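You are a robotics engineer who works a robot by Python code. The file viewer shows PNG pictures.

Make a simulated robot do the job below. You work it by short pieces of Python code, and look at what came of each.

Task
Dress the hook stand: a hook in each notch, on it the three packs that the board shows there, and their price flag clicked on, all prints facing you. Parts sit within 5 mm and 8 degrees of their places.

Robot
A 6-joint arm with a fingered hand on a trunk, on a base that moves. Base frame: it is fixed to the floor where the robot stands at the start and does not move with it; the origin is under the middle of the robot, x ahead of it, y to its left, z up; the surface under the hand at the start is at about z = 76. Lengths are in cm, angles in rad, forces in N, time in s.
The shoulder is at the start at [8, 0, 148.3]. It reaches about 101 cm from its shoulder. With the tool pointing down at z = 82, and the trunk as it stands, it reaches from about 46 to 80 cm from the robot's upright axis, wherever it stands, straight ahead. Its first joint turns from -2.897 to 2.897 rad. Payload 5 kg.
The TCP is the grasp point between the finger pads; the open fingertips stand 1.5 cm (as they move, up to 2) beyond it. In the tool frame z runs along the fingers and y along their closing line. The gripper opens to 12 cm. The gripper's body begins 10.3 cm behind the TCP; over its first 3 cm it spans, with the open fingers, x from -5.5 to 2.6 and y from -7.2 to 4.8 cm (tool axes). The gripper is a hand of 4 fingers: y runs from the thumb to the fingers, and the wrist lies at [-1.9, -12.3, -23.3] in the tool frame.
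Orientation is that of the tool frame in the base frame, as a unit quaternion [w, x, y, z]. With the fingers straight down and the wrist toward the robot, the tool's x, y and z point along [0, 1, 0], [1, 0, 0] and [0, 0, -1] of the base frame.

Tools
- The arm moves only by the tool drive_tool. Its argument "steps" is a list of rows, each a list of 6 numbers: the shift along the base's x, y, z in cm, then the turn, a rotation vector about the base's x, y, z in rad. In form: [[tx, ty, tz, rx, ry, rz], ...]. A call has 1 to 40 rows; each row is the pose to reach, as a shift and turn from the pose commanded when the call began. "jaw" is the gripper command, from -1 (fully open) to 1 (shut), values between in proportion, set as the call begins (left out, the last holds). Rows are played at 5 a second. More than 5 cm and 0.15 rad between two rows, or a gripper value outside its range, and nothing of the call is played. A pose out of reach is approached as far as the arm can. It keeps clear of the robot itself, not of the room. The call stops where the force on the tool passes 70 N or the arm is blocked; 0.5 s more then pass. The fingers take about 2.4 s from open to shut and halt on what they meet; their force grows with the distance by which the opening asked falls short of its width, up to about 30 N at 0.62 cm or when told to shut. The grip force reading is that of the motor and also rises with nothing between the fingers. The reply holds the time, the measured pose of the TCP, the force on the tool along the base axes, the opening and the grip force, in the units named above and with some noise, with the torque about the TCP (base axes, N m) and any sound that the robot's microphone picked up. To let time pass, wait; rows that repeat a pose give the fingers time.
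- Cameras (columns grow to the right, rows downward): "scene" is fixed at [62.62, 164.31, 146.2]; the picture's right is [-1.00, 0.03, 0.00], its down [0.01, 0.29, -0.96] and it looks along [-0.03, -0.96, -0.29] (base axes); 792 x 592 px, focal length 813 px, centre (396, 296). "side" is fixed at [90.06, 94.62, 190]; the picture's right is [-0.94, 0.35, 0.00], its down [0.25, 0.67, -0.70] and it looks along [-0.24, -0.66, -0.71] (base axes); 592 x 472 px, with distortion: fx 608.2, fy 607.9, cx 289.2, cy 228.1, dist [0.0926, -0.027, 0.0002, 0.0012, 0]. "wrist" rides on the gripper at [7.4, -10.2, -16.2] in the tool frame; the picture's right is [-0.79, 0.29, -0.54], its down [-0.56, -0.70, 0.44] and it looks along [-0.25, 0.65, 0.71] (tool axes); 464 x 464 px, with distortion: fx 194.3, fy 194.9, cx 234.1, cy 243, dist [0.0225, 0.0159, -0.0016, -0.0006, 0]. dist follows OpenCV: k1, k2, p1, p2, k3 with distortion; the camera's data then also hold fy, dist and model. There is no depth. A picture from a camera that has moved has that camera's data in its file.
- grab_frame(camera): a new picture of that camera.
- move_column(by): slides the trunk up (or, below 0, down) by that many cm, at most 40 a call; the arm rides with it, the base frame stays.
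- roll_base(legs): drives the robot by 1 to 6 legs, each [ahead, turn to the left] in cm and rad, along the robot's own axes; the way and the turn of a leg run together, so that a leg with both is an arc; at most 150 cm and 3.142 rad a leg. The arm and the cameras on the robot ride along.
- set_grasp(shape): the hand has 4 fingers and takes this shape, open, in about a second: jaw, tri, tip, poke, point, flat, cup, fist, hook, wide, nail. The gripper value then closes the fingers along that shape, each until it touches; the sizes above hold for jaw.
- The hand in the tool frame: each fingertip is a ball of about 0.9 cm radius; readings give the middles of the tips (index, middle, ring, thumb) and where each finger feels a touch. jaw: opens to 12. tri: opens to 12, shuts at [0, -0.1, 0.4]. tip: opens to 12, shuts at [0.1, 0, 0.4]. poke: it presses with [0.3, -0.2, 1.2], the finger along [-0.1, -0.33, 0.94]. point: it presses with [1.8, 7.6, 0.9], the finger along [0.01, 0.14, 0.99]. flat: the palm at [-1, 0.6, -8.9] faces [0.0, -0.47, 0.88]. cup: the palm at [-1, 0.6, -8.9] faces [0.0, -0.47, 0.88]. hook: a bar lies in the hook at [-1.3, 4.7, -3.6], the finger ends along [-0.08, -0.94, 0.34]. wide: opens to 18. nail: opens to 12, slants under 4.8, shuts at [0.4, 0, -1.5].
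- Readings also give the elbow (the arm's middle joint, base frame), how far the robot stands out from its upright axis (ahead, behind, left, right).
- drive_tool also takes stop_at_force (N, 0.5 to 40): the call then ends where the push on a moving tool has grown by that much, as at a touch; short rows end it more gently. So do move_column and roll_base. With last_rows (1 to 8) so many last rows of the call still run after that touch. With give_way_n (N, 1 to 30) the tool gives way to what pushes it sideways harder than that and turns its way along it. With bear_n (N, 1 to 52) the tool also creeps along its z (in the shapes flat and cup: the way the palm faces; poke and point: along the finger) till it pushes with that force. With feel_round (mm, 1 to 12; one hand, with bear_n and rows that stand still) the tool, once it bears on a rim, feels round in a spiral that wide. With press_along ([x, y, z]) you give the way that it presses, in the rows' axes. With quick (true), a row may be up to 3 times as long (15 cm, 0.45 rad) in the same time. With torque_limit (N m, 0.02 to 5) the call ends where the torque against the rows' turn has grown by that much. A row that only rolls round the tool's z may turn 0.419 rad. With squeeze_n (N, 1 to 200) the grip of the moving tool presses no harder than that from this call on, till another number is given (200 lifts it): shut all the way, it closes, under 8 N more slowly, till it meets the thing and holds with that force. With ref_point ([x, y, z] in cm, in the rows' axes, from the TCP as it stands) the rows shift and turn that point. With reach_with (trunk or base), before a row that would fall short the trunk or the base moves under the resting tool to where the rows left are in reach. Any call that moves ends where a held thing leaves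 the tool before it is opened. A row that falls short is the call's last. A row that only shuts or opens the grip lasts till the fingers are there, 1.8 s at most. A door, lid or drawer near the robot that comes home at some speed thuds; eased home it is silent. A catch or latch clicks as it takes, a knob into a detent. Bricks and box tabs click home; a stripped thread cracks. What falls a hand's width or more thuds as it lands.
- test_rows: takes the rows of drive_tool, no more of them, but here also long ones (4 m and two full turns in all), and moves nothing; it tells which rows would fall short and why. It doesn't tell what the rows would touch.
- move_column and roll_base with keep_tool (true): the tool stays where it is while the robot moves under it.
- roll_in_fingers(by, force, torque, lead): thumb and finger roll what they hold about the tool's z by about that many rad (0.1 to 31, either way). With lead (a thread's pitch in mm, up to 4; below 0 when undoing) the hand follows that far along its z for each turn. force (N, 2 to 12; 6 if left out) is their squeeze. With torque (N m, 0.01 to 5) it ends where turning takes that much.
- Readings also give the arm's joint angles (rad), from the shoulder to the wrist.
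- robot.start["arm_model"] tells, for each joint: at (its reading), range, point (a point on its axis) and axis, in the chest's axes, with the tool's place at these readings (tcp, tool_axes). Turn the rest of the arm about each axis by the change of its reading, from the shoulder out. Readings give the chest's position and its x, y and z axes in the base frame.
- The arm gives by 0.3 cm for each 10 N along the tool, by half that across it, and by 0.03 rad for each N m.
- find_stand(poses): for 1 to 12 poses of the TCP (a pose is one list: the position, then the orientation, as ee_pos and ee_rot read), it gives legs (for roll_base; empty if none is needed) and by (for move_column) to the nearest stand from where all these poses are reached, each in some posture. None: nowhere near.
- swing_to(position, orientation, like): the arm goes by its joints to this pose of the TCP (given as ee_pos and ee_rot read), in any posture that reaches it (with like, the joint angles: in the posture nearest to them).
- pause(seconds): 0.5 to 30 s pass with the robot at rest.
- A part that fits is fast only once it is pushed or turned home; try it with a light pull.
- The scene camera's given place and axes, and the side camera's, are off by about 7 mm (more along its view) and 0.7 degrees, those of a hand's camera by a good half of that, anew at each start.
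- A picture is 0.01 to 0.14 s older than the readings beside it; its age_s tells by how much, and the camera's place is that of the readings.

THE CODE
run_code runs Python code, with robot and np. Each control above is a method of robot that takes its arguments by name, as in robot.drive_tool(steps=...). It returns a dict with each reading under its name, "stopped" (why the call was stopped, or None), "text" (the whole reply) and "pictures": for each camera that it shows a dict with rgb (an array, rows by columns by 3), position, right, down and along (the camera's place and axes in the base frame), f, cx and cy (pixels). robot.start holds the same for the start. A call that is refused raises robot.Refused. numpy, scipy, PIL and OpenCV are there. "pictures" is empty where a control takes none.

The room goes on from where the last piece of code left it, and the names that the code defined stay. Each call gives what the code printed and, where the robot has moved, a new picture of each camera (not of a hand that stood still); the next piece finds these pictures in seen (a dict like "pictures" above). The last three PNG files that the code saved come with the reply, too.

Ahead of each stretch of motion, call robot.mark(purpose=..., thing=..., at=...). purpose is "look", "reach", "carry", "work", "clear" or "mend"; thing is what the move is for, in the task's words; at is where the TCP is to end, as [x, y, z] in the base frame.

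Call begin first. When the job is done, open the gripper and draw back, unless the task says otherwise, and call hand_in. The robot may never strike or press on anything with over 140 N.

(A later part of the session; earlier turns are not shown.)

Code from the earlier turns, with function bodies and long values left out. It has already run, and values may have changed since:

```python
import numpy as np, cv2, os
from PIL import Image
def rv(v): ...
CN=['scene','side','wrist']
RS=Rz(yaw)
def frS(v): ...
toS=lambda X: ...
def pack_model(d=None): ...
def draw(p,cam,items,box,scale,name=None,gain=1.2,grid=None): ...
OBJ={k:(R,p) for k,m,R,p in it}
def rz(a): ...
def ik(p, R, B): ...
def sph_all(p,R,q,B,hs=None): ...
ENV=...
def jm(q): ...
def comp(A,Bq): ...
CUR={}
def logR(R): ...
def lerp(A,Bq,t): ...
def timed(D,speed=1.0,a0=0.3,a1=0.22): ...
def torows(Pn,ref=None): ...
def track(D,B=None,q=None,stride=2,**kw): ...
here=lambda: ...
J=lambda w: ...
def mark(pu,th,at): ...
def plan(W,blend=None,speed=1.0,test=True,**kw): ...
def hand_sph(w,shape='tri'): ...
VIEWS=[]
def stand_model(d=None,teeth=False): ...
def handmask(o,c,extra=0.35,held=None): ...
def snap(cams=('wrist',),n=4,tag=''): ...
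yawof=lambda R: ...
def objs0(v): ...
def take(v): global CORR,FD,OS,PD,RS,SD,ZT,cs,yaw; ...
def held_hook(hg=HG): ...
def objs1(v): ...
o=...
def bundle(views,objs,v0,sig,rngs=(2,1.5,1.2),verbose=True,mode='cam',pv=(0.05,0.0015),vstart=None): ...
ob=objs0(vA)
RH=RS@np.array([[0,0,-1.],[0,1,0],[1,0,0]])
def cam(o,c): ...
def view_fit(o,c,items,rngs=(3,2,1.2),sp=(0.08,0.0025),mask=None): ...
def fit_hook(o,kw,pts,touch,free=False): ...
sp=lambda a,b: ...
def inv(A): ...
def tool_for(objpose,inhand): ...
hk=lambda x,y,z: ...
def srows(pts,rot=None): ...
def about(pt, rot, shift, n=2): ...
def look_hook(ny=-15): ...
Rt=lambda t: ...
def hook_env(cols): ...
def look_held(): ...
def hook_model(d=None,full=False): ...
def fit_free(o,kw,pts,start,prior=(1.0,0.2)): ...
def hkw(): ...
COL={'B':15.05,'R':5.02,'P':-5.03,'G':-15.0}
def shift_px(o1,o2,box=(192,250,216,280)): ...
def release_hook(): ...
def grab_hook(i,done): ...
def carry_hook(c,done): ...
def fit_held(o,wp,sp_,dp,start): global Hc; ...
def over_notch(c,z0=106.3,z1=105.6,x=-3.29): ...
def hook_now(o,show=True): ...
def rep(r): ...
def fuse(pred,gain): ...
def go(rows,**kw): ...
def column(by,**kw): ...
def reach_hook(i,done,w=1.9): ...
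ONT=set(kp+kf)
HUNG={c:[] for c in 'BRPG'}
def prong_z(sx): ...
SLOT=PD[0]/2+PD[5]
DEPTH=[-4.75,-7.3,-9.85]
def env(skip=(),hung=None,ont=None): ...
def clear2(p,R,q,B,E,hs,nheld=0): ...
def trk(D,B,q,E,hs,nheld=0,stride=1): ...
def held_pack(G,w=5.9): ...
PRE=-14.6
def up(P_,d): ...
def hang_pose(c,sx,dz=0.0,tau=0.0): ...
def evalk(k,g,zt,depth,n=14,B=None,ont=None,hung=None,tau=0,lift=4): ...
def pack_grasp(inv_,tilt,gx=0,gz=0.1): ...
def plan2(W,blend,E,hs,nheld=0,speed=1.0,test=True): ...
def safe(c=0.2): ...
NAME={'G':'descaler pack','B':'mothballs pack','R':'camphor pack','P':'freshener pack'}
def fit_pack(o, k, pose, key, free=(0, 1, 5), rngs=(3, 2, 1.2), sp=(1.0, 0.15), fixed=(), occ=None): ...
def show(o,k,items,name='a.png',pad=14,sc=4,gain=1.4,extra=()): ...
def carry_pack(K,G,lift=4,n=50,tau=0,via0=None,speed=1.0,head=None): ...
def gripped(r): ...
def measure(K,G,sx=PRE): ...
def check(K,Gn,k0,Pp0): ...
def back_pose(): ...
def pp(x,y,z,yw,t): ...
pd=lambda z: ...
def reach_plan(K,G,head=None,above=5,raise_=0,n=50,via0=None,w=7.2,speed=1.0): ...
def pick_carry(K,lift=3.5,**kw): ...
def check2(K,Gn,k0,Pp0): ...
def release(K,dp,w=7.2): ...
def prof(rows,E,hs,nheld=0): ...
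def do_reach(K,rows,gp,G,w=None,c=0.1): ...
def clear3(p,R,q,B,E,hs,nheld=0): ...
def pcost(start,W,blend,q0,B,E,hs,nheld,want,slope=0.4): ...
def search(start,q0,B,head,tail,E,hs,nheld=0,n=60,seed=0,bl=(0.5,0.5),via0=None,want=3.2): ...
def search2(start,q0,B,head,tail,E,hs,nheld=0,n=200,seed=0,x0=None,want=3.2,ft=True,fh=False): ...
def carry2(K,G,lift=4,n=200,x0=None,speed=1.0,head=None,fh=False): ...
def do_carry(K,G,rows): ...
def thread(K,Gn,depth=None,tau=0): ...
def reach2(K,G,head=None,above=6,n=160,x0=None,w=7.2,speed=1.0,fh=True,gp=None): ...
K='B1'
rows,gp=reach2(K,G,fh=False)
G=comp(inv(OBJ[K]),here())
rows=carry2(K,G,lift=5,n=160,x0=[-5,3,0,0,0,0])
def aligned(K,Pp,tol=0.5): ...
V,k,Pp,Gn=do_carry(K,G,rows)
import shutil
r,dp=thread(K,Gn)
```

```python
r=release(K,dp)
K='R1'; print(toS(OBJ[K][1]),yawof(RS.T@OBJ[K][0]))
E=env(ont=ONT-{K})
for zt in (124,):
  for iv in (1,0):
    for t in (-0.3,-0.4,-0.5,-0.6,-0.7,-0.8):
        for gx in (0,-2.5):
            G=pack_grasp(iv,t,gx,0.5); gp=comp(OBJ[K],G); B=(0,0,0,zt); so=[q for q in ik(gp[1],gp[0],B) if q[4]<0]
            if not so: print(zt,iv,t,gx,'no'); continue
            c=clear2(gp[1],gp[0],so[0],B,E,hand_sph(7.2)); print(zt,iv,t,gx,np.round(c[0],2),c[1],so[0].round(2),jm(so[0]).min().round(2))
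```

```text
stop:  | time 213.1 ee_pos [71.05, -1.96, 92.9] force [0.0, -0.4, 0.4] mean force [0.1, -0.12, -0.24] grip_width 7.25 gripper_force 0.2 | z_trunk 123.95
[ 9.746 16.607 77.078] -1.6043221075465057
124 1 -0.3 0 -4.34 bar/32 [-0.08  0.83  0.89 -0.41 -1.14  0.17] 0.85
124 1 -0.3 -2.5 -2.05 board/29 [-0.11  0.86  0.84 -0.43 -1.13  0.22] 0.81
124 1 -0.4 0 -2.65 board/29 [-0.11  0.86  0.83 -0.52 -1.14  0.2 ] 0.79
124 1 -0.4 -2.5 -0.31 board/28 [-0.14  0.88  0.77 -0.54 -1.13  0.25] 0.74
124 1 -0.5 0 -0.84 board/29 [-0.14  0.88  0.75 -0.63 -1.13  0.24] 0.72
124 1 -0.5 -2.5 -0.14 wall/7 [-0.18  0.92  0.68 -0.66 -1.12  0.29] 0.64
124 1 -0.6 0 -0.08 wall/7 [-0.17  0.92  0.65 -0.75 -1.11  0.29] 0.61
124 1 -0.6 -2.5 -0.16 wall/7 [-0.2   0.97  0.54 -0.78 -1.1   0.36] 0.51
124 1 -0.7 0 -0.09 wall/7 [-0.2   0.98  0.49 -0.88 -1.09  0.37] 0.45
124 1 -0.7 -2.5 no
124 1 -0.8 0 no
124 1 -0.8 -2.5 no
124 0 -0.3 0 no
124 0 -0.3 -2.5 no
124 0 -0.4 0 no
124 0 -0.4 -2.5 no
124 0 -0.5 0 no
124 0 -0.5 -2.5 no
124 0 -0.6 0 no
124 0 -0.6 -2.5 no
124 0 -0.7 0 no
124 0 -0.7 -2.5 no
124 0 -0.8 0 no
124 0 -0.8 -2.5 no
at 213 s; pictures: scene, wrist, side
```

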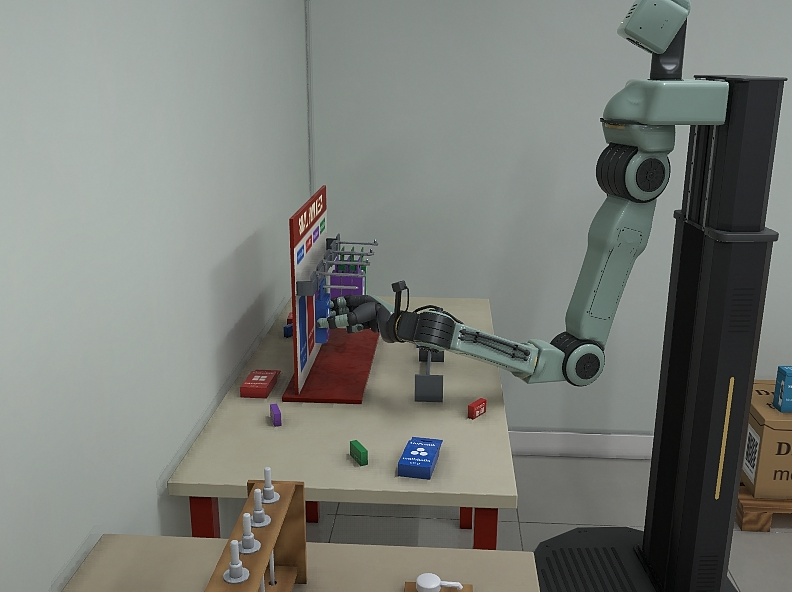

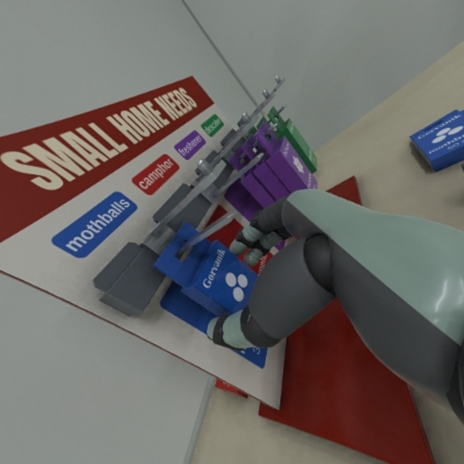

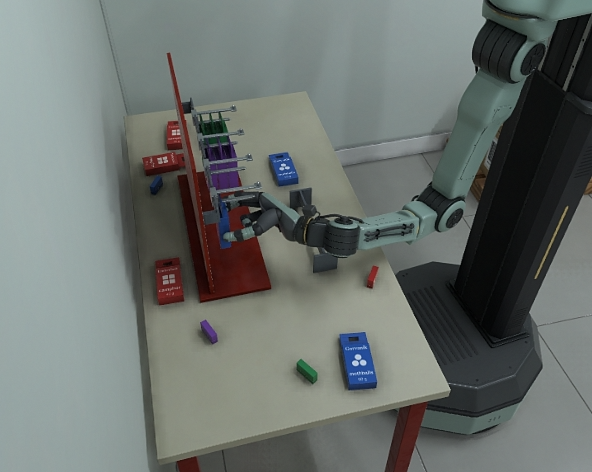

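```python
print([(i,o['tag']) for i,o in enumerate(VIEWS)][-22:])
o=[o for o in VIEWS if o['tag']=='over G3'][0]
ims=[]
for c in CN:
    k=cam(o,c); im=Image.fromarray(np.clip(o[c]['rgb']*1.15,0,255).astype(np.uint8)); W_,H_=im.size; im=im.resize((W_*2,H_*2),Image.LANCZOS)
    im.save('w_'+c+'.png')
print([m for m in dir(k) if not m.startswith('_')])
```

```text
Traceback (most recent call last):
  File "code111", line 2, in <module>
    print([(i,o['tag']) for i,o in enumerate(VIEWS)][-22:])
              ~^^^^^^^
KeyError: 'tag'
at 213 s; pictures: none, as the robot has not moved
```

```python
print([(i,o.get('tag')) for i,o in enumerate(VIEWS)])
o=[o for o in VIEWS if o.get('tag')=='over G3'][0]
for c in CN:
    k=cam(o,c); im=Image.fromarray(np.clip(o[c]['rgb']*1.15,0,255).astype(np.uint8)); W_,H_=im.size; im=im.resize((W_*2,H_*2),Image.LANCZOS)
    im.save('w_'+c+'.png')
print([m for m in dir(k) if not m.startswith('_')])
```

```text
[(0, None), (1, 'pre hook4'), (2, 'hook4 gripped'), (3, 'hook4 before notch'), (4, 'hook4 over notch'), (5, 'hook4 lowered'), (6, 'hook4 eased'), (7, 'hook'), (8, 'caged'), (9, 'hook'), (10, 'caged2'), (11, 'hook'), (12, 'caged3'), (13, 'hook'), (14, 'hook'), (15, 'hook'), (16, 'hook'), (17, 'seated?'), (18, 'hook'), (19, 'hook4 free'), (20, 'held hook'), (21, 'hook'), (22, 'held hook'), (23, 'held hook'), (24, 'held hook'), (25, 'held hook'), (26, 'held hook'), (27, 'held hook'), (28, 'held hook'), (29, 'over R'), (30, 'R engaged'), (31, 'held hook'), (32, 'over B'), (33, 'B engaged'), (34, 'hooks in'), (35, 'pre G1'), (36, 'held G1'), (37, 'on G1'), (38, 'dragged'), (39, 'resume'), (40, 'G2 slid'), (41, 'held G2'), (42, 'on G2'), (43, 'over G3'), (44, 'held G3'), (45, 'on G3'), (46, 'held P2'), (47, 'on P2'), (48, 'held P3'), (49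, 'on P3'), (50, 'held P1'), (51, 'on P1'), (52, 'held B1'), (53, 'on B1')]
['R', 'cx', 'cy', 'd', 'f', 'fy', 'hit', 'p', 'proj', 'ray']
at 213 s; pictures: w_scene.png, w_side.png, w_wrist.png
```

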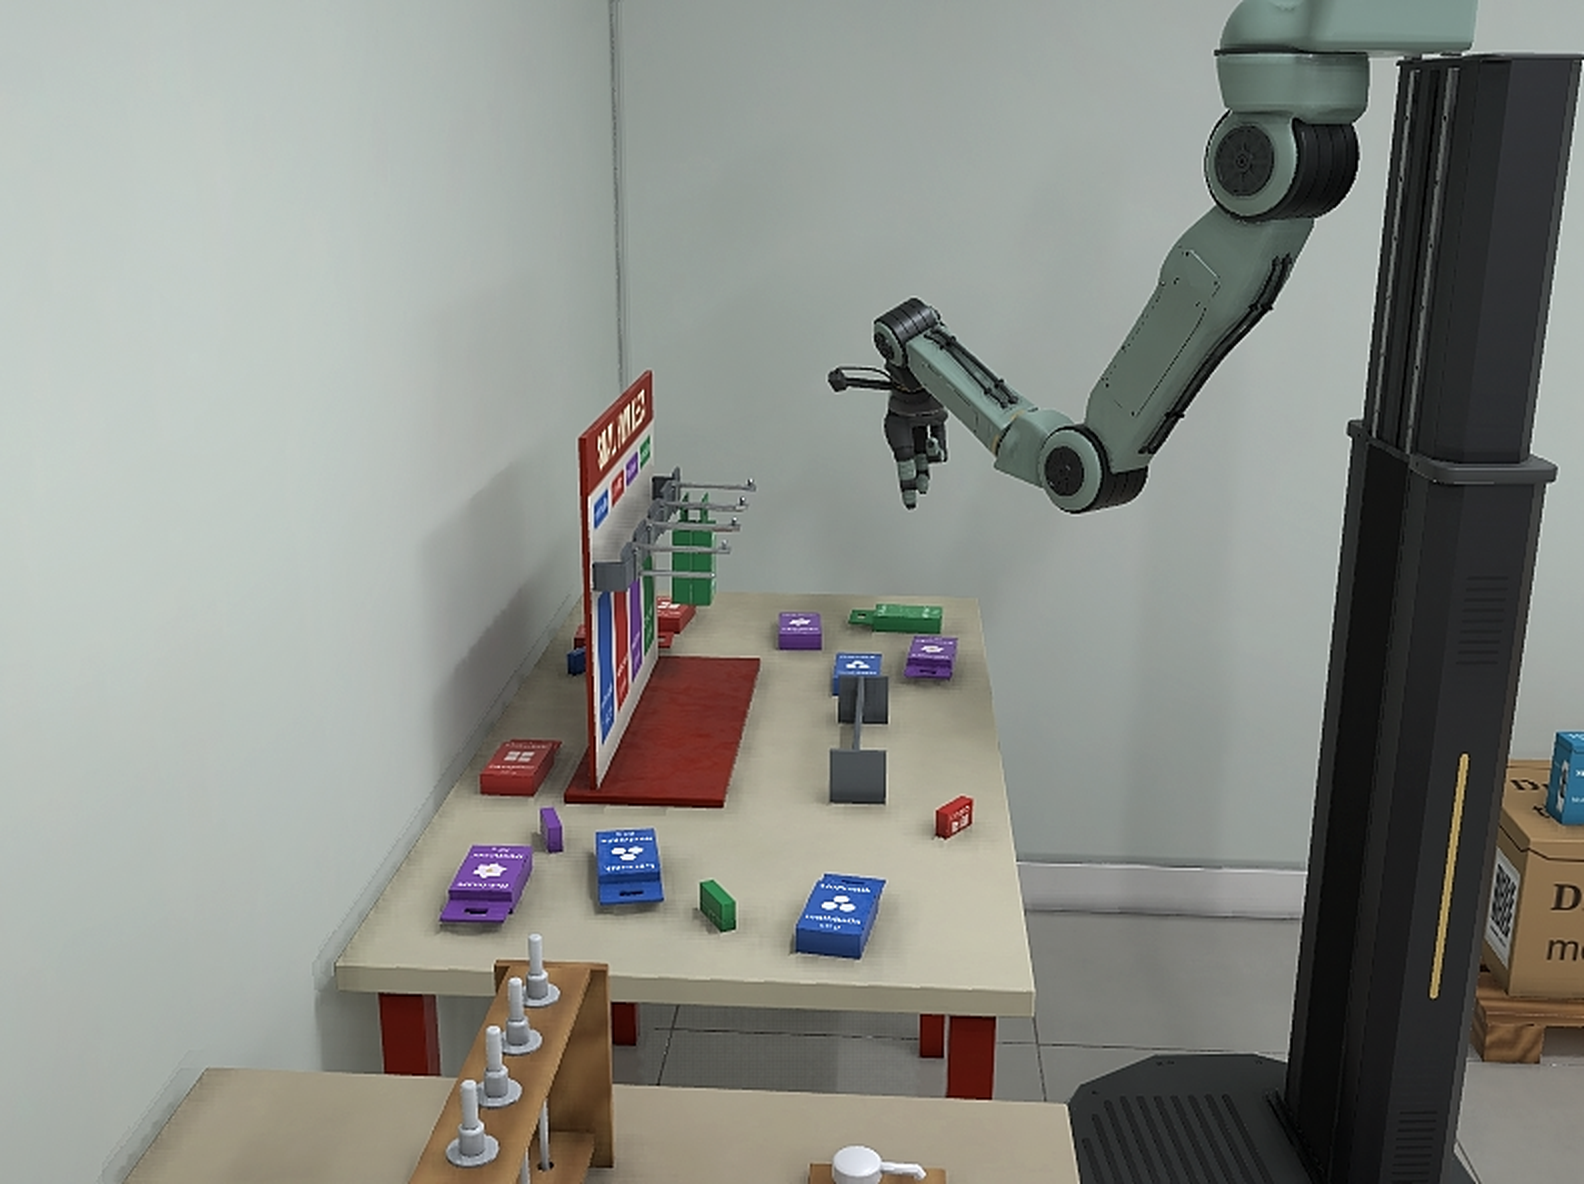

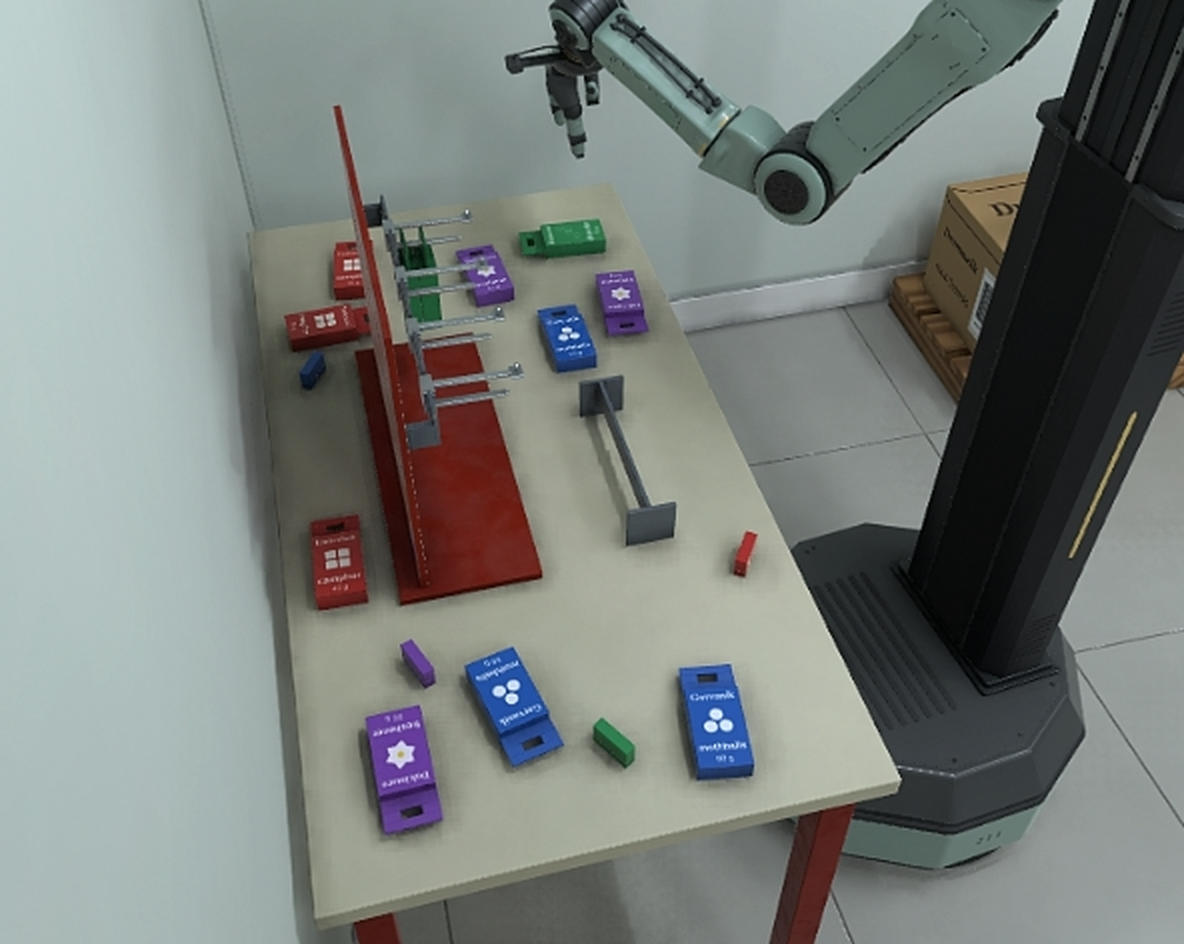

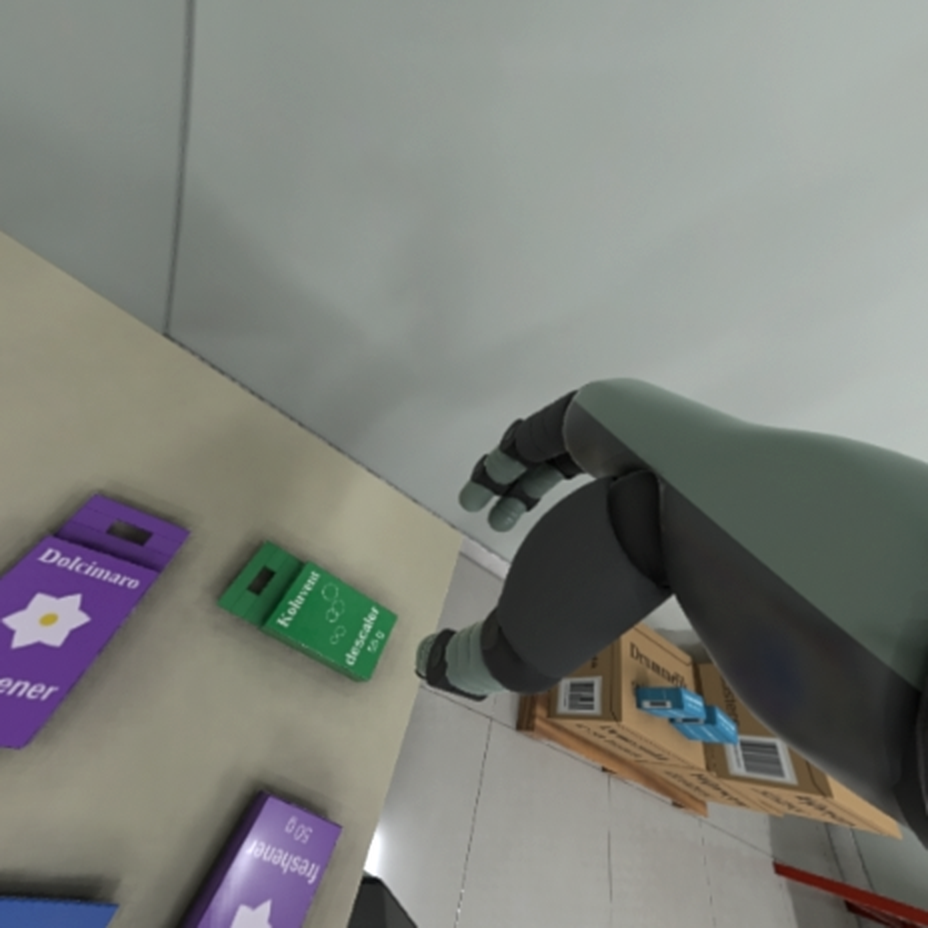

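```python
L={'scene':[(615,5),(622,375)],'side':[(202,3),(257,225)],'wrist':[(190,3),(180,180),(167,330)]}
A=[];b=[]
for c in L:
    k=cam(o,c)
    for u in L[c]:
        d=np.array(k.ray(np.array(u)/2-0.25)).ravel(); d=RS.T@d; p=toS(k.p); n=np.array([-d[1],d[0]]); n/=np.linalg.norm(n); A.append(n); b.append(n@p[:2])
x=np.linalg.lstsq(np.array(A),np.array(b),rcond=None)[0]; print(x,np.array(A)@x-b)
k=cam(o,'side')
for u in [(317,920),(250,233),(900,782),(611,184)]: print(toS(k.hit(np.array(u)/2-0.25,75.9)))
k=cam(o,'scene')
for u in [(337,963),(1033,991)]: print(toS(k.hit(np.array(u)/2-0.25,75.9)))
for u in [(1020,912),(1300,918)]: print('floor line',toS(k.hit(np.array(u)/2-0.25,0)))
for u in [(205,1068),(130,1180)]: print('other table at z 76?',toS(k.hit(np.array(u)/2-0.25,75.9)))
```

```text
[  17.751 -104.373] [ 0.216 -0.188 -0.194  0.166 -0.191 -0.12   0.309]
[16.122 57.701 75.9  ]
[ 15.963 -56.816  75.9  ]
[-43.147  57.715  75.9  ]
[-43.236 -56.559  75.9  ]
[16.063 57.543 75.9  ]
[-43.303  57.77   75.9  ]
floor line [ -56.269 -102.401    0.   ]
floor line [-109.037 -103.962    0.   ]
other table at z 76? [20.785 73.9   75.9  ]
other table at z 76? [20.317 87.475 75.9  ]
at 213 s; pictures: none, as the robot has not moved
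```

```python
ENV['wall']=([17.9,-200,0],[40,200,300]); ENV['wallR']=([-300,-130,0],[40,-102,300])
def clist(P,B,E,hs,q=None,n=4):
    R,p=P
    if q is None:
        so=[q for q in ik(p,R,B) if q[4]<0]
        if not so: return 'no reach'
        q=so[0]
    A,nh=sph_all(p,R,q,B,hs); P=toS(A[:,:3]); ks,Rr,lo,hi,o=E
    Q=np.einsum('bnj,bjk->bnk',P[None]-o[:,None],Rr); d=np.maximum(lo[:,None]-Q,Q-hi[:,None]); D=np.sqrt((np.maximum(d,0)**2).sum(2))+np.minimum(d.max(2),0)-A[:,3]; D[:,nh:]-=0.7
    i=np.argsort(D.min(1))[:n]; return ' '.join('%s/%d %.2f'%(ks[j],D[j].argmin(),D[j].min()) for j in i)+' q %s'%q.round(2)
def gR1(t,gx,gz,roll,gy):
    R,p=pack_grasp(1,t,gx,gz); Rr=rv(np.array([roll,0,0])); c=np.array([gx,0,gz]); return Rr@R,c+Rr@(p-c)+[0,gy,0]
E=env(ont=ONT-{K}); print(RS.T@OBJ[K][0])
for t,gx in ((-0.6,0),(-0.65,0),(-0.55,-1.5),(-0.6,-1.5),(-0.55,-2.5),(-0.5,-2.5)):
    for roll in (0,0.05):
        print(t,gx,roll,clist(comp(OBJ[K],gR1(t,gx,0.4,roll,-0.12)),CUR['B'],E,hand_sph(6.9)))
```

```text
[[-0.034  0.999  0.   ]
 [-0.999 -0.034  0.   ]
 [ 0.     0.     1.   ]]
-0.6 0 0 board/28 -0.01 table/0 0.01 wall/7 0.50 plate/15 1.04 q [-0.17  0.91  0.65 -0.75 -1.12  0.29]
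-0.6 0 0.05 board/28 -0.46 table/0 0.24 wall/7 0.73 plate/15 1.00 q [-0.18  0.87  0.73 -0.77 -1.11  0.3 ]
-0.65 0 0 table/0 -0.03 wall/7 0.49 board/28 0.55 plate/15 1.04 q [-0.18  0.94  0.58 -0.81 -1.11  0.32]
-0.65 0 0.05 board/28 0.18 table/0 0.19 wall/7 0.72 plate/15 1.00 q [-0.19  0.89  0.67 -0.84 -1.1   0.34]
-0.55 -1.5 0 table/0 0.06 wall/7 0.45 board/28 0.58 plate/15 1.09 q [-0.18  0.92  0.66 -0.71 -1.12  0.29]
-0.55 -1.5 0.05 board/28 0.19 table/0 0.28 wall/7 0.69 plate/15 1.05 q [-0.18  0.87  0.74 -0.73 -1.11  0.31]
-0.6 -1.5 0 table/0 0.01 wall/7 0.45 plate/15 1.09 board/28 1.20 q [-0.19  0.94  0.59 -0.77 -1.11  0.33]
-0.6 -1.5 0.05 table/0 0.24 wall/7 0.68 board/28 0.87 plate/15 1.05 q [-0.2   0.89  0.68 -0.79 -1.1   0.34]
-0.55 -2.5 0 table/0 0.06 wall/7 0.42 plate/15 1.12 board/28 1.42 q [-0.19  0.94  0.62 -0.72 -1.11  0.32]
-0.55 -2.5 0.05 table/0 0.28 wall/7 0.66 plate/15 1.08 board/28 1.11 q [-0.2   0.89  0.71 -0.74 -1.11  0.33]
-0.5 -2.5 0 table/0 0.11 wall/7 0.43 board/28 0.78 plate/15 1.12 q [-0.18  0.91  0.68 -0.66 -1.12  0.29]
-0.5 -2.5 0.05 table/0 0.33 board/28 0.40 wall/7 0.67 plate/15 1.08 q [-0.18  0.87  0.76 -0.68 -1.11  0.31]
at 213 s; pictures: none, as the robot has not moved
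```

```python
G1_=gR1(-0.52,-3.0,0.55,0.02,-0.1); gp=comp(OBJ[K],G1_); print(clist(gp,CUR['B'],E,hand_sph(6.9)))
hs,nhd=held_pack(G1_); G2_=pack_grasp(1,0.05,0,0.35); z0=OBJ[K][1][2]
old=OBJ[K]
for cx,cy,yw in ((-10,32,-1.57),(-10,32,-1.1),(-12,32,-0.7),(-14,30,-0.7),(-14,30,-1.1),(-17,28,-1.3)):
    Pt=(RS@rz(yw),frS([cx,cy,z0])); print(cx,cy,yw,'set:',clist(comp(Pt,G1_),CUR['B'],env(ont=ONT-{K},skip=('table',)),hs,n=2),'| regrip:',clist(comp(Pt,G2_),CUR['B'],env(ont=ONT-{K},skip=('table',)),hand_sph(7.2),n=2))
print(clist(comp(hang_pose('R',PRE),G2_),CUR['B'],E,hand_sph(5.9))); print(clist(comp(hang_pose('R',-4.75),G2_),CUR['B'],E,hand_sph(7.2)))
for t in (0,0.1,0.15):
    g=pack_grasp(1,t,0,0.35); print(t,clist(comp(hang_pose('R',PRE),g),CUR['B'],E,hand_sph(5.9)),'|',clist(comp(hang_pose('R',-4.75),g),CUR['B'],E,hand_sph(7.2)))
```

```text
table/0 0.33 wall/7 0.48 plate/15 1.17 board/28 1.33 q [-0.19  0.91  0.68 -0.69 -1.12  0.32]
-10 32 -1.57 set: plate/41 0.90 fP/6 5.14 q [-0.55  0.53  1.39 -0.76 -1.57  0.34] | regrip: fP/6 5.30 plate/12 6.41 q [-0.28  0.37  1.73 -0.19 -1.47  0.36]
-10 32 -1.1 set: plate/41 0.59 board/43 5.50 q [-0.49  0.34  1.7  -0.5  -1.38 -0.12] | regrip: studB/32 4.18 fP/6 4.51 q [-0.17  0.39  1.69  0.16 -1.45 -0.15]
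-12 32 -0.7 set: plate/41 1.76 fG/2 4.90 q [-0.39  0.2   1.91 -0.15 -1.3  -0.57] | regrip: studB/32 0.58 armB/32 1.86 q [-0.1   0.42  1.65  0.42 -1.55 -0.55]
-14 30 -0.7 set: plate/41 -0.24 fG/2 6.71 q [-0.37  0.14  1.99 -0.13 -1.32 -0.59] | regrip: studB/32 0.93 armB/32 2.37 q [-0.07  0.36  1.73  0.43 -1.6  -0.56]
-14 30 -1.1 set: plate/41 -0.32 fG/3 6.79 q [-0.51  0.24  1.85 -0.5  -1.43 -0.14] | regrip: plate/11 5.82 studB/32 5.86 q [-0.15  0.29  1.84  0.17 -1.51 -0.16]
-17 28 -1.3 set: plate/40 -0.32 rackL/38 6.46 q [-0.55  0.23  1.86 -0.64 -1.55  0.04] | regrip: plate/5 4.48 rackL/16 6.07 q [-0.18  0.2   1.98  0.03 -1.53  0.04]
rackR/30 2.66 hungP/15 4.36 rack/30 4.39 prongR/5 6.26 q [ 0.63 -0.04  2.09  1.34 -1.24 -2.59]
hungB/6 0.89 hungP/16 1.78 prongR/11 1.80 rackR/30 2.54 q [ 0.52  0.17  1.84  1.3  -1.13 -2.6 ]
0 rackR/30 1.82 rack/30 3.66 hungP/15 4.37 prongR/5 6.28 q [ 0.64 -0.05  2.06  1.39 -1.22 -2.67] | hungB/6 0.93 hungP/16 1.78 rackR/30 1.96 prongR/11 2.04 q [ 0.52  0.16  1.82  1.35 -1.11 -2.68]
0.1 rackR/30 3.52 hungP/15 4.36 rack/30 5.14 prongR/5 6.24 q [ 0.63 -0.02  2.11  1.3  -1.27 -2.51] | hungB/6 0.84 prongR/10 1.54 hungP/16 1.78 studR/21 2.85 q [ 0.52  0.18  1.86  1.25 -1.16 -2.52]
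0.15 hungP/15 4.36 rackR/30 4.40 rack/30 5.92 prongR/5 6.22 q [ 0.63 -0.    2.13  1.25 -1.3  -2.43] | hungB/6 0.79 prongR/10 1.23 hungP/16 1.78 studR/21 2.25 q [ 0.51  0.2   1.88  1.2  -1.2  -2.44]
at 213 s; pictures: none, as the robot has not moved
```

```python
sh=lambda P,d:(P[0],P[1]+RS@np.array(d,float))
E=env(); hs=hand_sph(7.0)
W,bl=search2(here(),CUR['q'],CUR['B'],[back_pose()],[sh(gp,[-6,15,7]),sh(gp,[-0.2,1.2,3.6]),gp],E,hs,0,n=260,ft=True,fh=True,want=2.6,x0=[-3,6,0,0,0,0])
rows=plan2(W,bl,E,hs,speed=0.9); prof(rows,E,hs)
```

```text
cost 0.06 [-3.85 11.06 -0.85 -0.1  -0.07  0.21 -2.39 -2.76 -3.7   0.2  -0.3  -0.16  1.8  -0.16 -0.2  -0.25  0.22  0.14]
24 rows {'joint': (0.382, 2, 0.99), 'clear': (0.33, 'hungB/15', 0.0), 'mid': 3.1, 'sing': 1.12, 'q': array([-0.19,  0.91,  0.68, -0.69, -1.12,  0.32]), 'score': 0.55}
[-6 15 93] 0.3 hungB/15 | [-8 15 93] 1.4 hungB/0 | [-11  15  93] 3.9 hungB/0 | [-14  16  92] 4.5 prongB/0 | [-15  17  92] 4.0 prongB/0 | [-15  20  92] 3.8 prongB/1 | [-15  22  91] 4.4 prongB/1 | [-14  25  90] 4.7 prongB/7 | [-13  27  90] 6.1 prongB/7 | [-12  30  89] 7.5 hungB/6 | [-11  32  88] 8.4 table/34 | [-10  33  88] 7.9 table/34 | [-8 34 87] 7.2 fR/34 | [-7 34 86] 6.6 fR/34 | [-5 34 85] 6.7 fR/34 | [-3 33 84] 5.1 fP/0 | [ 0 32 83] 3.9 fP/0 | [ 2 30 82] 3.4 fP/0 | [ 4 28 81] 2.7 fP/15 | [ 7 25 81] 2.9 board/15 | [ 9 22 81] 1.9 wall/7 | [10 21 80] 0.6 wall/7 | [10 20 79] 0.5 wall/7 | [10 20 78] 0.5 wall/7
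at 213 s; pictures: scene, wrist, side
```

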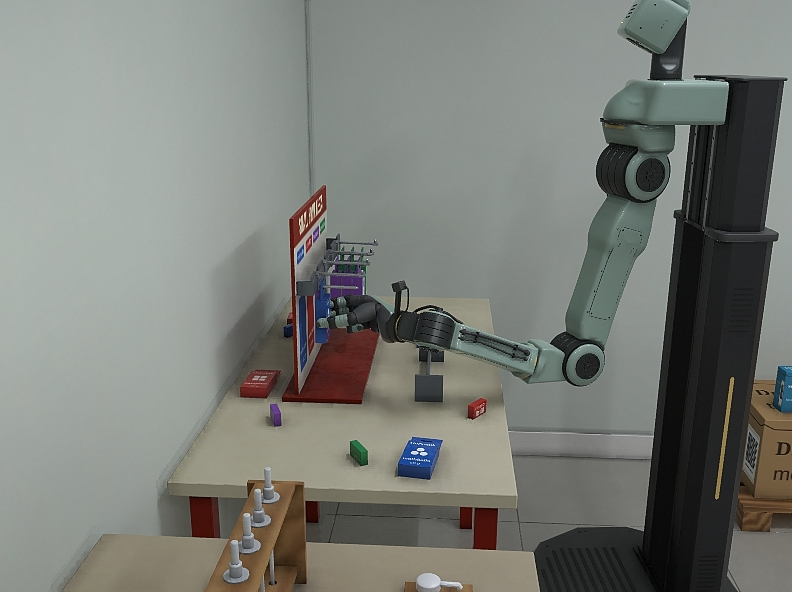

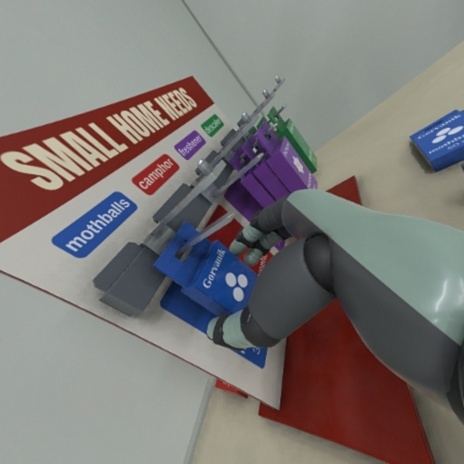

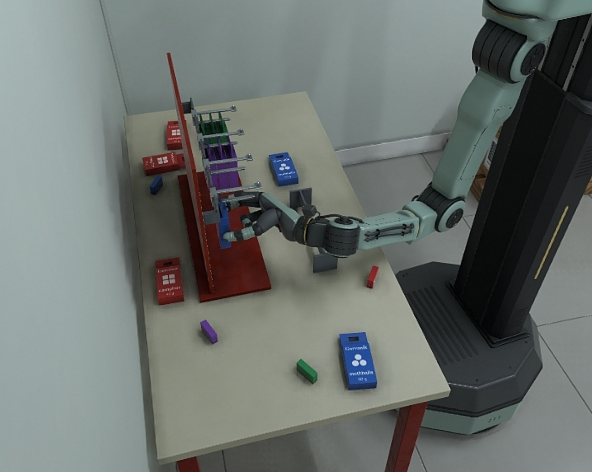

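```python
mid_=lerp(W[2],W[3],0.55); mid_=sh(mid_,[0,0,0.6])
rows=plan2([W[0],W[1],sh(W[2],[0,0,0.6]),mid_],[0.5,0.5,0.5],E,hs,speed=0.9); prof(rows,E,hs); safe(0.2)
mark('reach',NAME['R'],gp[1]); r=go(rows,jaw=J(7.0))
V=snap(CN,3,'before R1'); k=view_fit(V,'wrist',[ob['S']]); P2=fit_pack(V,k,OBJ[K],K,fixed=('scene','side'))
ims=[]
for cn,box in (('scene',(200,270,440,450)),('side',(120,180,340,380))):
    kk=cam(V,cn); A,nh=sph_all(CUR['p'],CUR['R'],CUR['q'],CUR['B'],hs); im=Image.fromarray(np.clip(V[cn]['rgb']*1.3,0,255).astype(np.uint8)).crop(box); sc=4; im=im.resize((im.size[0]*sc,im.size[1]*sc),Image.LANCZOS)
    from PIL import ImageDraw
    d=ImageDraw.Draw(im)
    for a in A:
        u=(kk.proj(a[:3]).ravel()+0.5-box[:2])*sc; rr=a[3]*kk.f/np.linalg.norm(a[:3]-kk.p)*sc; d.ellipse([u[0]-rr,u[1]-rr,u[0]+rr,u[1]+rr],outline=(255,255,0))
    im.save('m_'+cn+'.png')
```

```text
21 rows {'joint': (0.439, 2, 0.24), 'clear': (0.33, 'hungB/15', 0.0), 'mid': 3.8, 'sing': 1.16, 'q': array([-0.29,  0.77,  1.07, -0.7 , -1.29,  0.4 ]), 'score': 0.55}
[-6 15 93] 0.3 hungB/15 | [-8 15 93] 1.5 hungB/0 | [-12  15  93] 4.1 hungB/0 | [-14  16  92] 4.4 prongB/0 | [-15  18  92] 4.0 prongB/0 | [-15  20  91] 3.8 prongB/1 | [-15  23  91] 4.7 prongB/7 | [-14  25  90] 4.9 prongB/7 | [-13  28  90] 6.7 prongB/7 | [-12  30  89] 7.9 hungB/6 | [-11  32  88] 8.2 table/34 | [-9 33 87] 7.8 table/34 | [-8 34 86] 7.0 fR/34 | [-6 34 85] 6.7 fR/34 | [-4 34 84] 6.3 fP/0 | [-1 33 83] 4.8 fP/0 | [ 1 32 83] 3.8 fP/0 | [ 3 30 82] 3.3 fP/15 | [ 5 28 82] 2.9 fP/15 | [ 6 27 82] 3.3 fP/15 | [ 6 26 82] 3.6 fP/15
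stop:  | time 217.7 ee_pos [83.34, 7.93, 81.82] force [-0.1, 0.7, -0.1] grip_width 6.99 gripper_force 0.1 | z_trunk 123.95
view [-0.015  0.107 -0.059  0.003  0.001 -0.002] med 0.14 154
fit R1 [-0.013 -0.011  0.     0.     0.     0.006] sd [0.025 0.031 0.007] n [58, 57, 30] med 0.1
at 218 s; pictures: scene, wrist, side, m_scene.png, m_side.png
```

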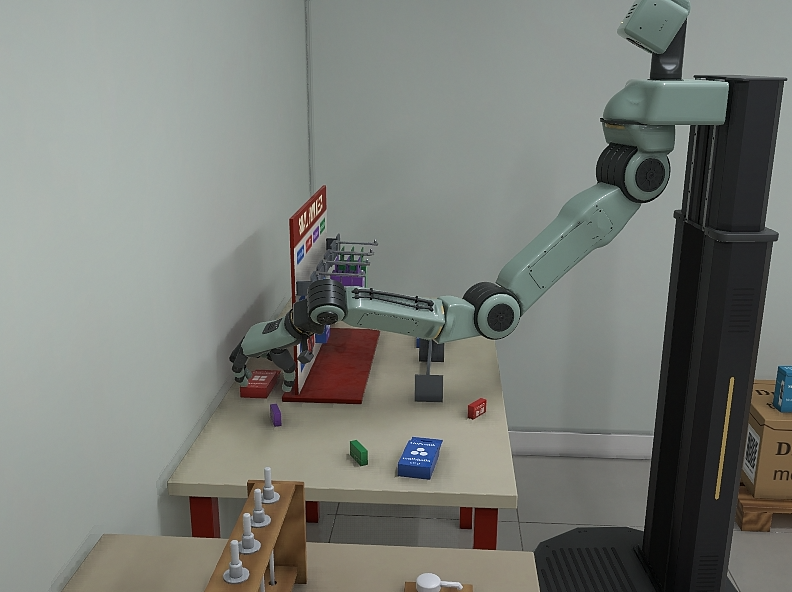

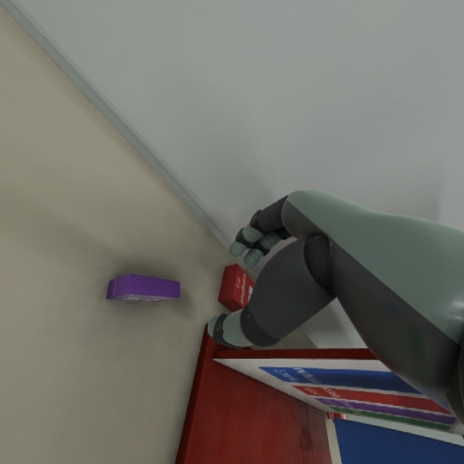

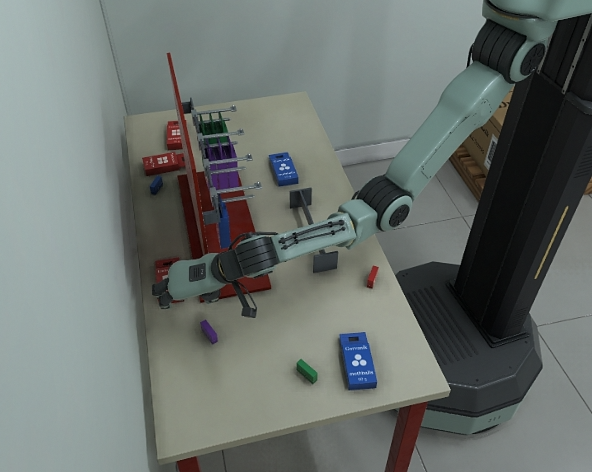

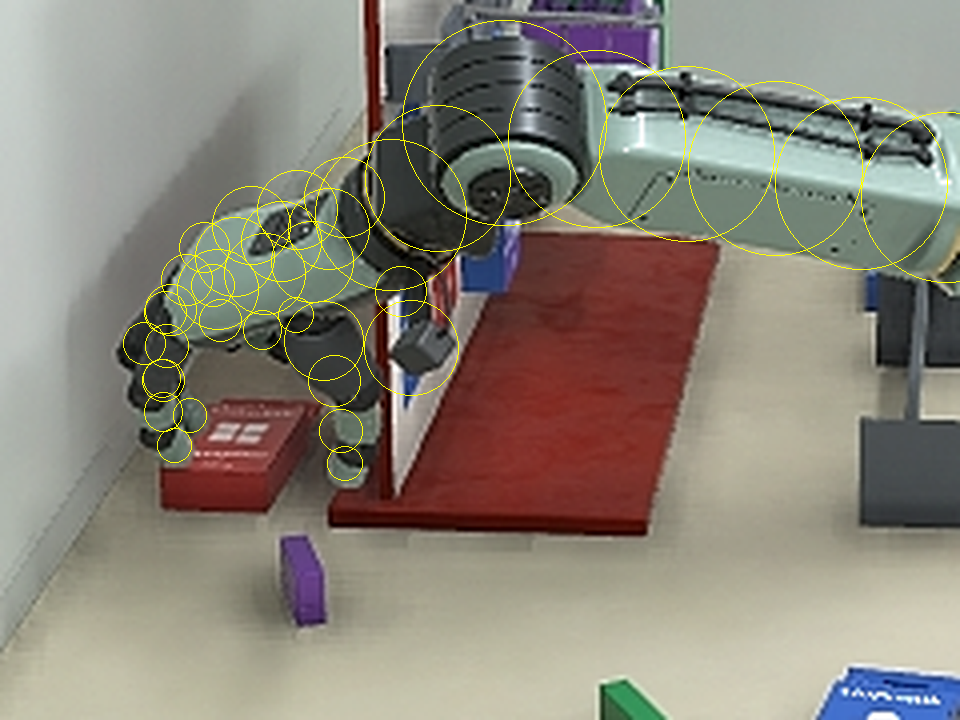

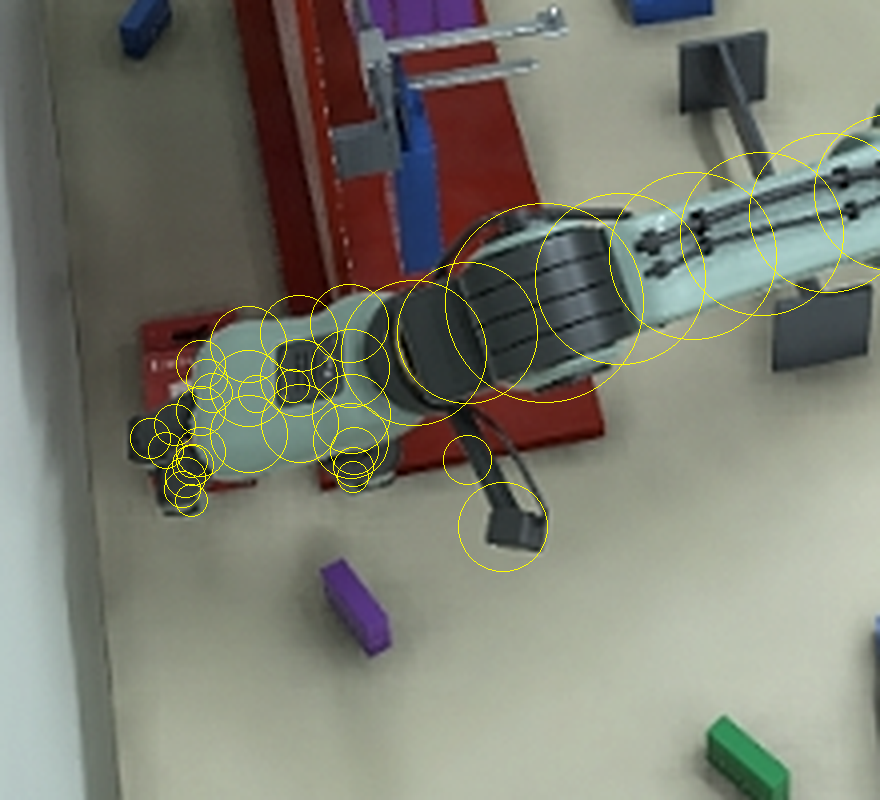

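```python
G1_=gR1(-0.52,-3.0,0.55,0.035,-0.15); gp=comp(OBJ[K],G1_)
rows=plan2([sh(gp,[-0.2,1.2,3.3]),gp],[0.5],E,hs,speed=0.2); prof(rows,E,hs); safe(0.15)
r=go(rows,stop_at_force=4.5); print(comp(inv(OBJ[K]),here())[1]-G1_[1], r['fingertips'])
V=snap(CN,3,'at R1'); k=cam(V,'wrist')
u=cam(V,'scene').proj(OBJ[K][1]).astype(int); b=draw(V['scene'],cam(V,'scene'),[],(u[0]-60,u[1]-80,u[0]+90,u[1]+30),6,'a.png',1.4)
```

```text
11 rows {'joint': (0.412, 2, 0.92), 'clear': (0.56, 'R1/5', 0.92), 'mid': 0.6, 'sing': 1.12, 'q': array([-0.19,  0.89,  0.71, -0.7 , -1.12,  0.32]), 'score': 0.24837178567708632}
[ 6 25 82] 3.1 board/15 | [ 7 25 82] 2.6 board/15 | [ 7 24 82] 2.3 board/15 | [ 8 23 82] 2.3 board/15 | [ 8 23 81] 2.1 wall/7 | [ 9 22 81] 1.6 wall/7 | [ 9 21 81] 1.1 wall/7 | [10 21 80] 0.8 wall/7 | [10 20 79] 0.6 R1/0 | [10 20 79] 0.6 R1/0 | [10 20 78] 0.6 R1/5
stop:  | time 221.9 ee_pos [86.54, 1.5, 78.02] force [-0.2, 1.0, 0.4] grip_width 6.99 gripper_force 0.1 | z_trunk 123.95
[-0.034  0.024  0.014] [[1.08, 4.33, 0.43], [-1.11, 4.38, 0.52], [-3.3, -1.02, -6.54], [-0.06, -4.57, 0.32]]
at 222 s; pictures: scene, wrist, side, a.png
```

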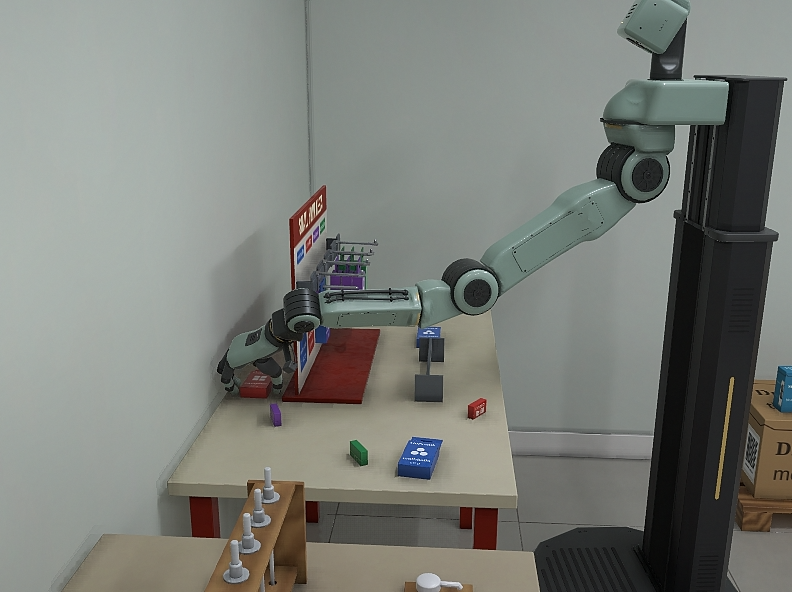

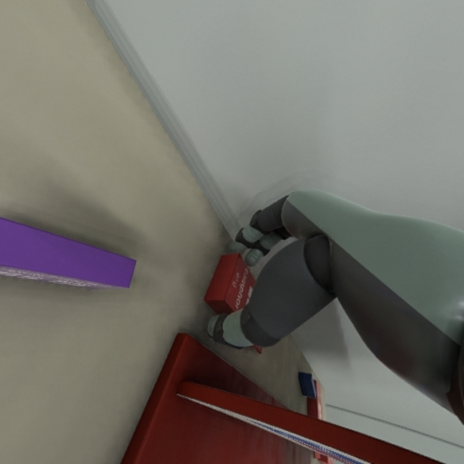

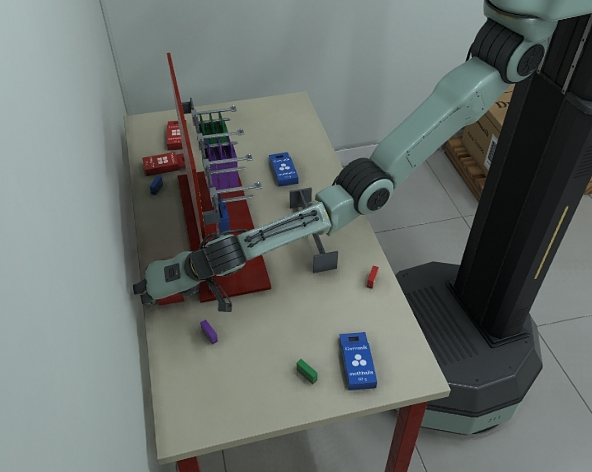

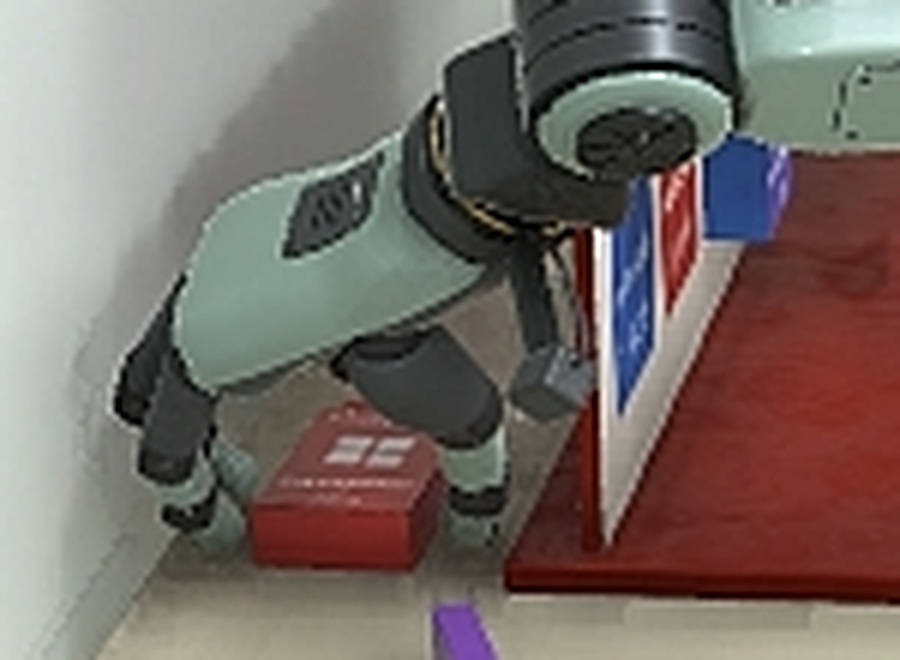

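```python
r=go([[0]*6],jaw=1,squeeze_n=10); print(r['fingertips'])
V=snap(CN,3,'R1 pinched'); k=view_fit(V,'wrist',[ob['S']]); P2=fit_pack(V,k,OBJ[K],K,free=range(6),sp=(0.4,0.05),fixed=('scene','side'))
a=show(V,k,[(pack_model(),*P2)],None); u=cam(V,'scene').proj(OBJ[K][1]).astype(int); b=draw(V['scene'],cam(V,'scene'),[(pack_model(),*P2)],(u[0]-50,u[1]-50,u[0]+50,u[1]+25),7,None,1.4)
h=max(a.shape[0],b.shape[0]); pd=lambda z:np.pad(z,((0,h-z.shape[0]),(0,0),(0,0))); Image.fromarray(np.hstack([pd(a),pd(b)])).save('a.png')
```

```text
stop:  | time 223.2 ee_pos [86.53, 1.51, 78.0] force [0.7, -0.1, 1.2] mean force [-0.05, -0.25, 0.32] grip_width 5.41 gripper_force 9.7 touch [[1.22, 2.92, 0.58], [-1.1, 2.89, 0.42], None, [0.11, -3.0, 0.36]] | z_trunk 123.95
[[1.09, 3.46, 0.49], [-1.08, 3.55, 0.36], [-3.28, -0.9, -6.88], [-0.04, -3.83, 0.35]]
view [-0.095  0.151  0.012  0.001  0.     0.   ] med 0.14 116
fit R1 [-0.164 -0.002  0.088  0.024  0.006  0.036] sd [0.084 0.044 0.066 0.01  0.005 0.005] n [64, 33, 17] med 0.11
at 223 s; pictures: scene, wrist, side, a.png
```

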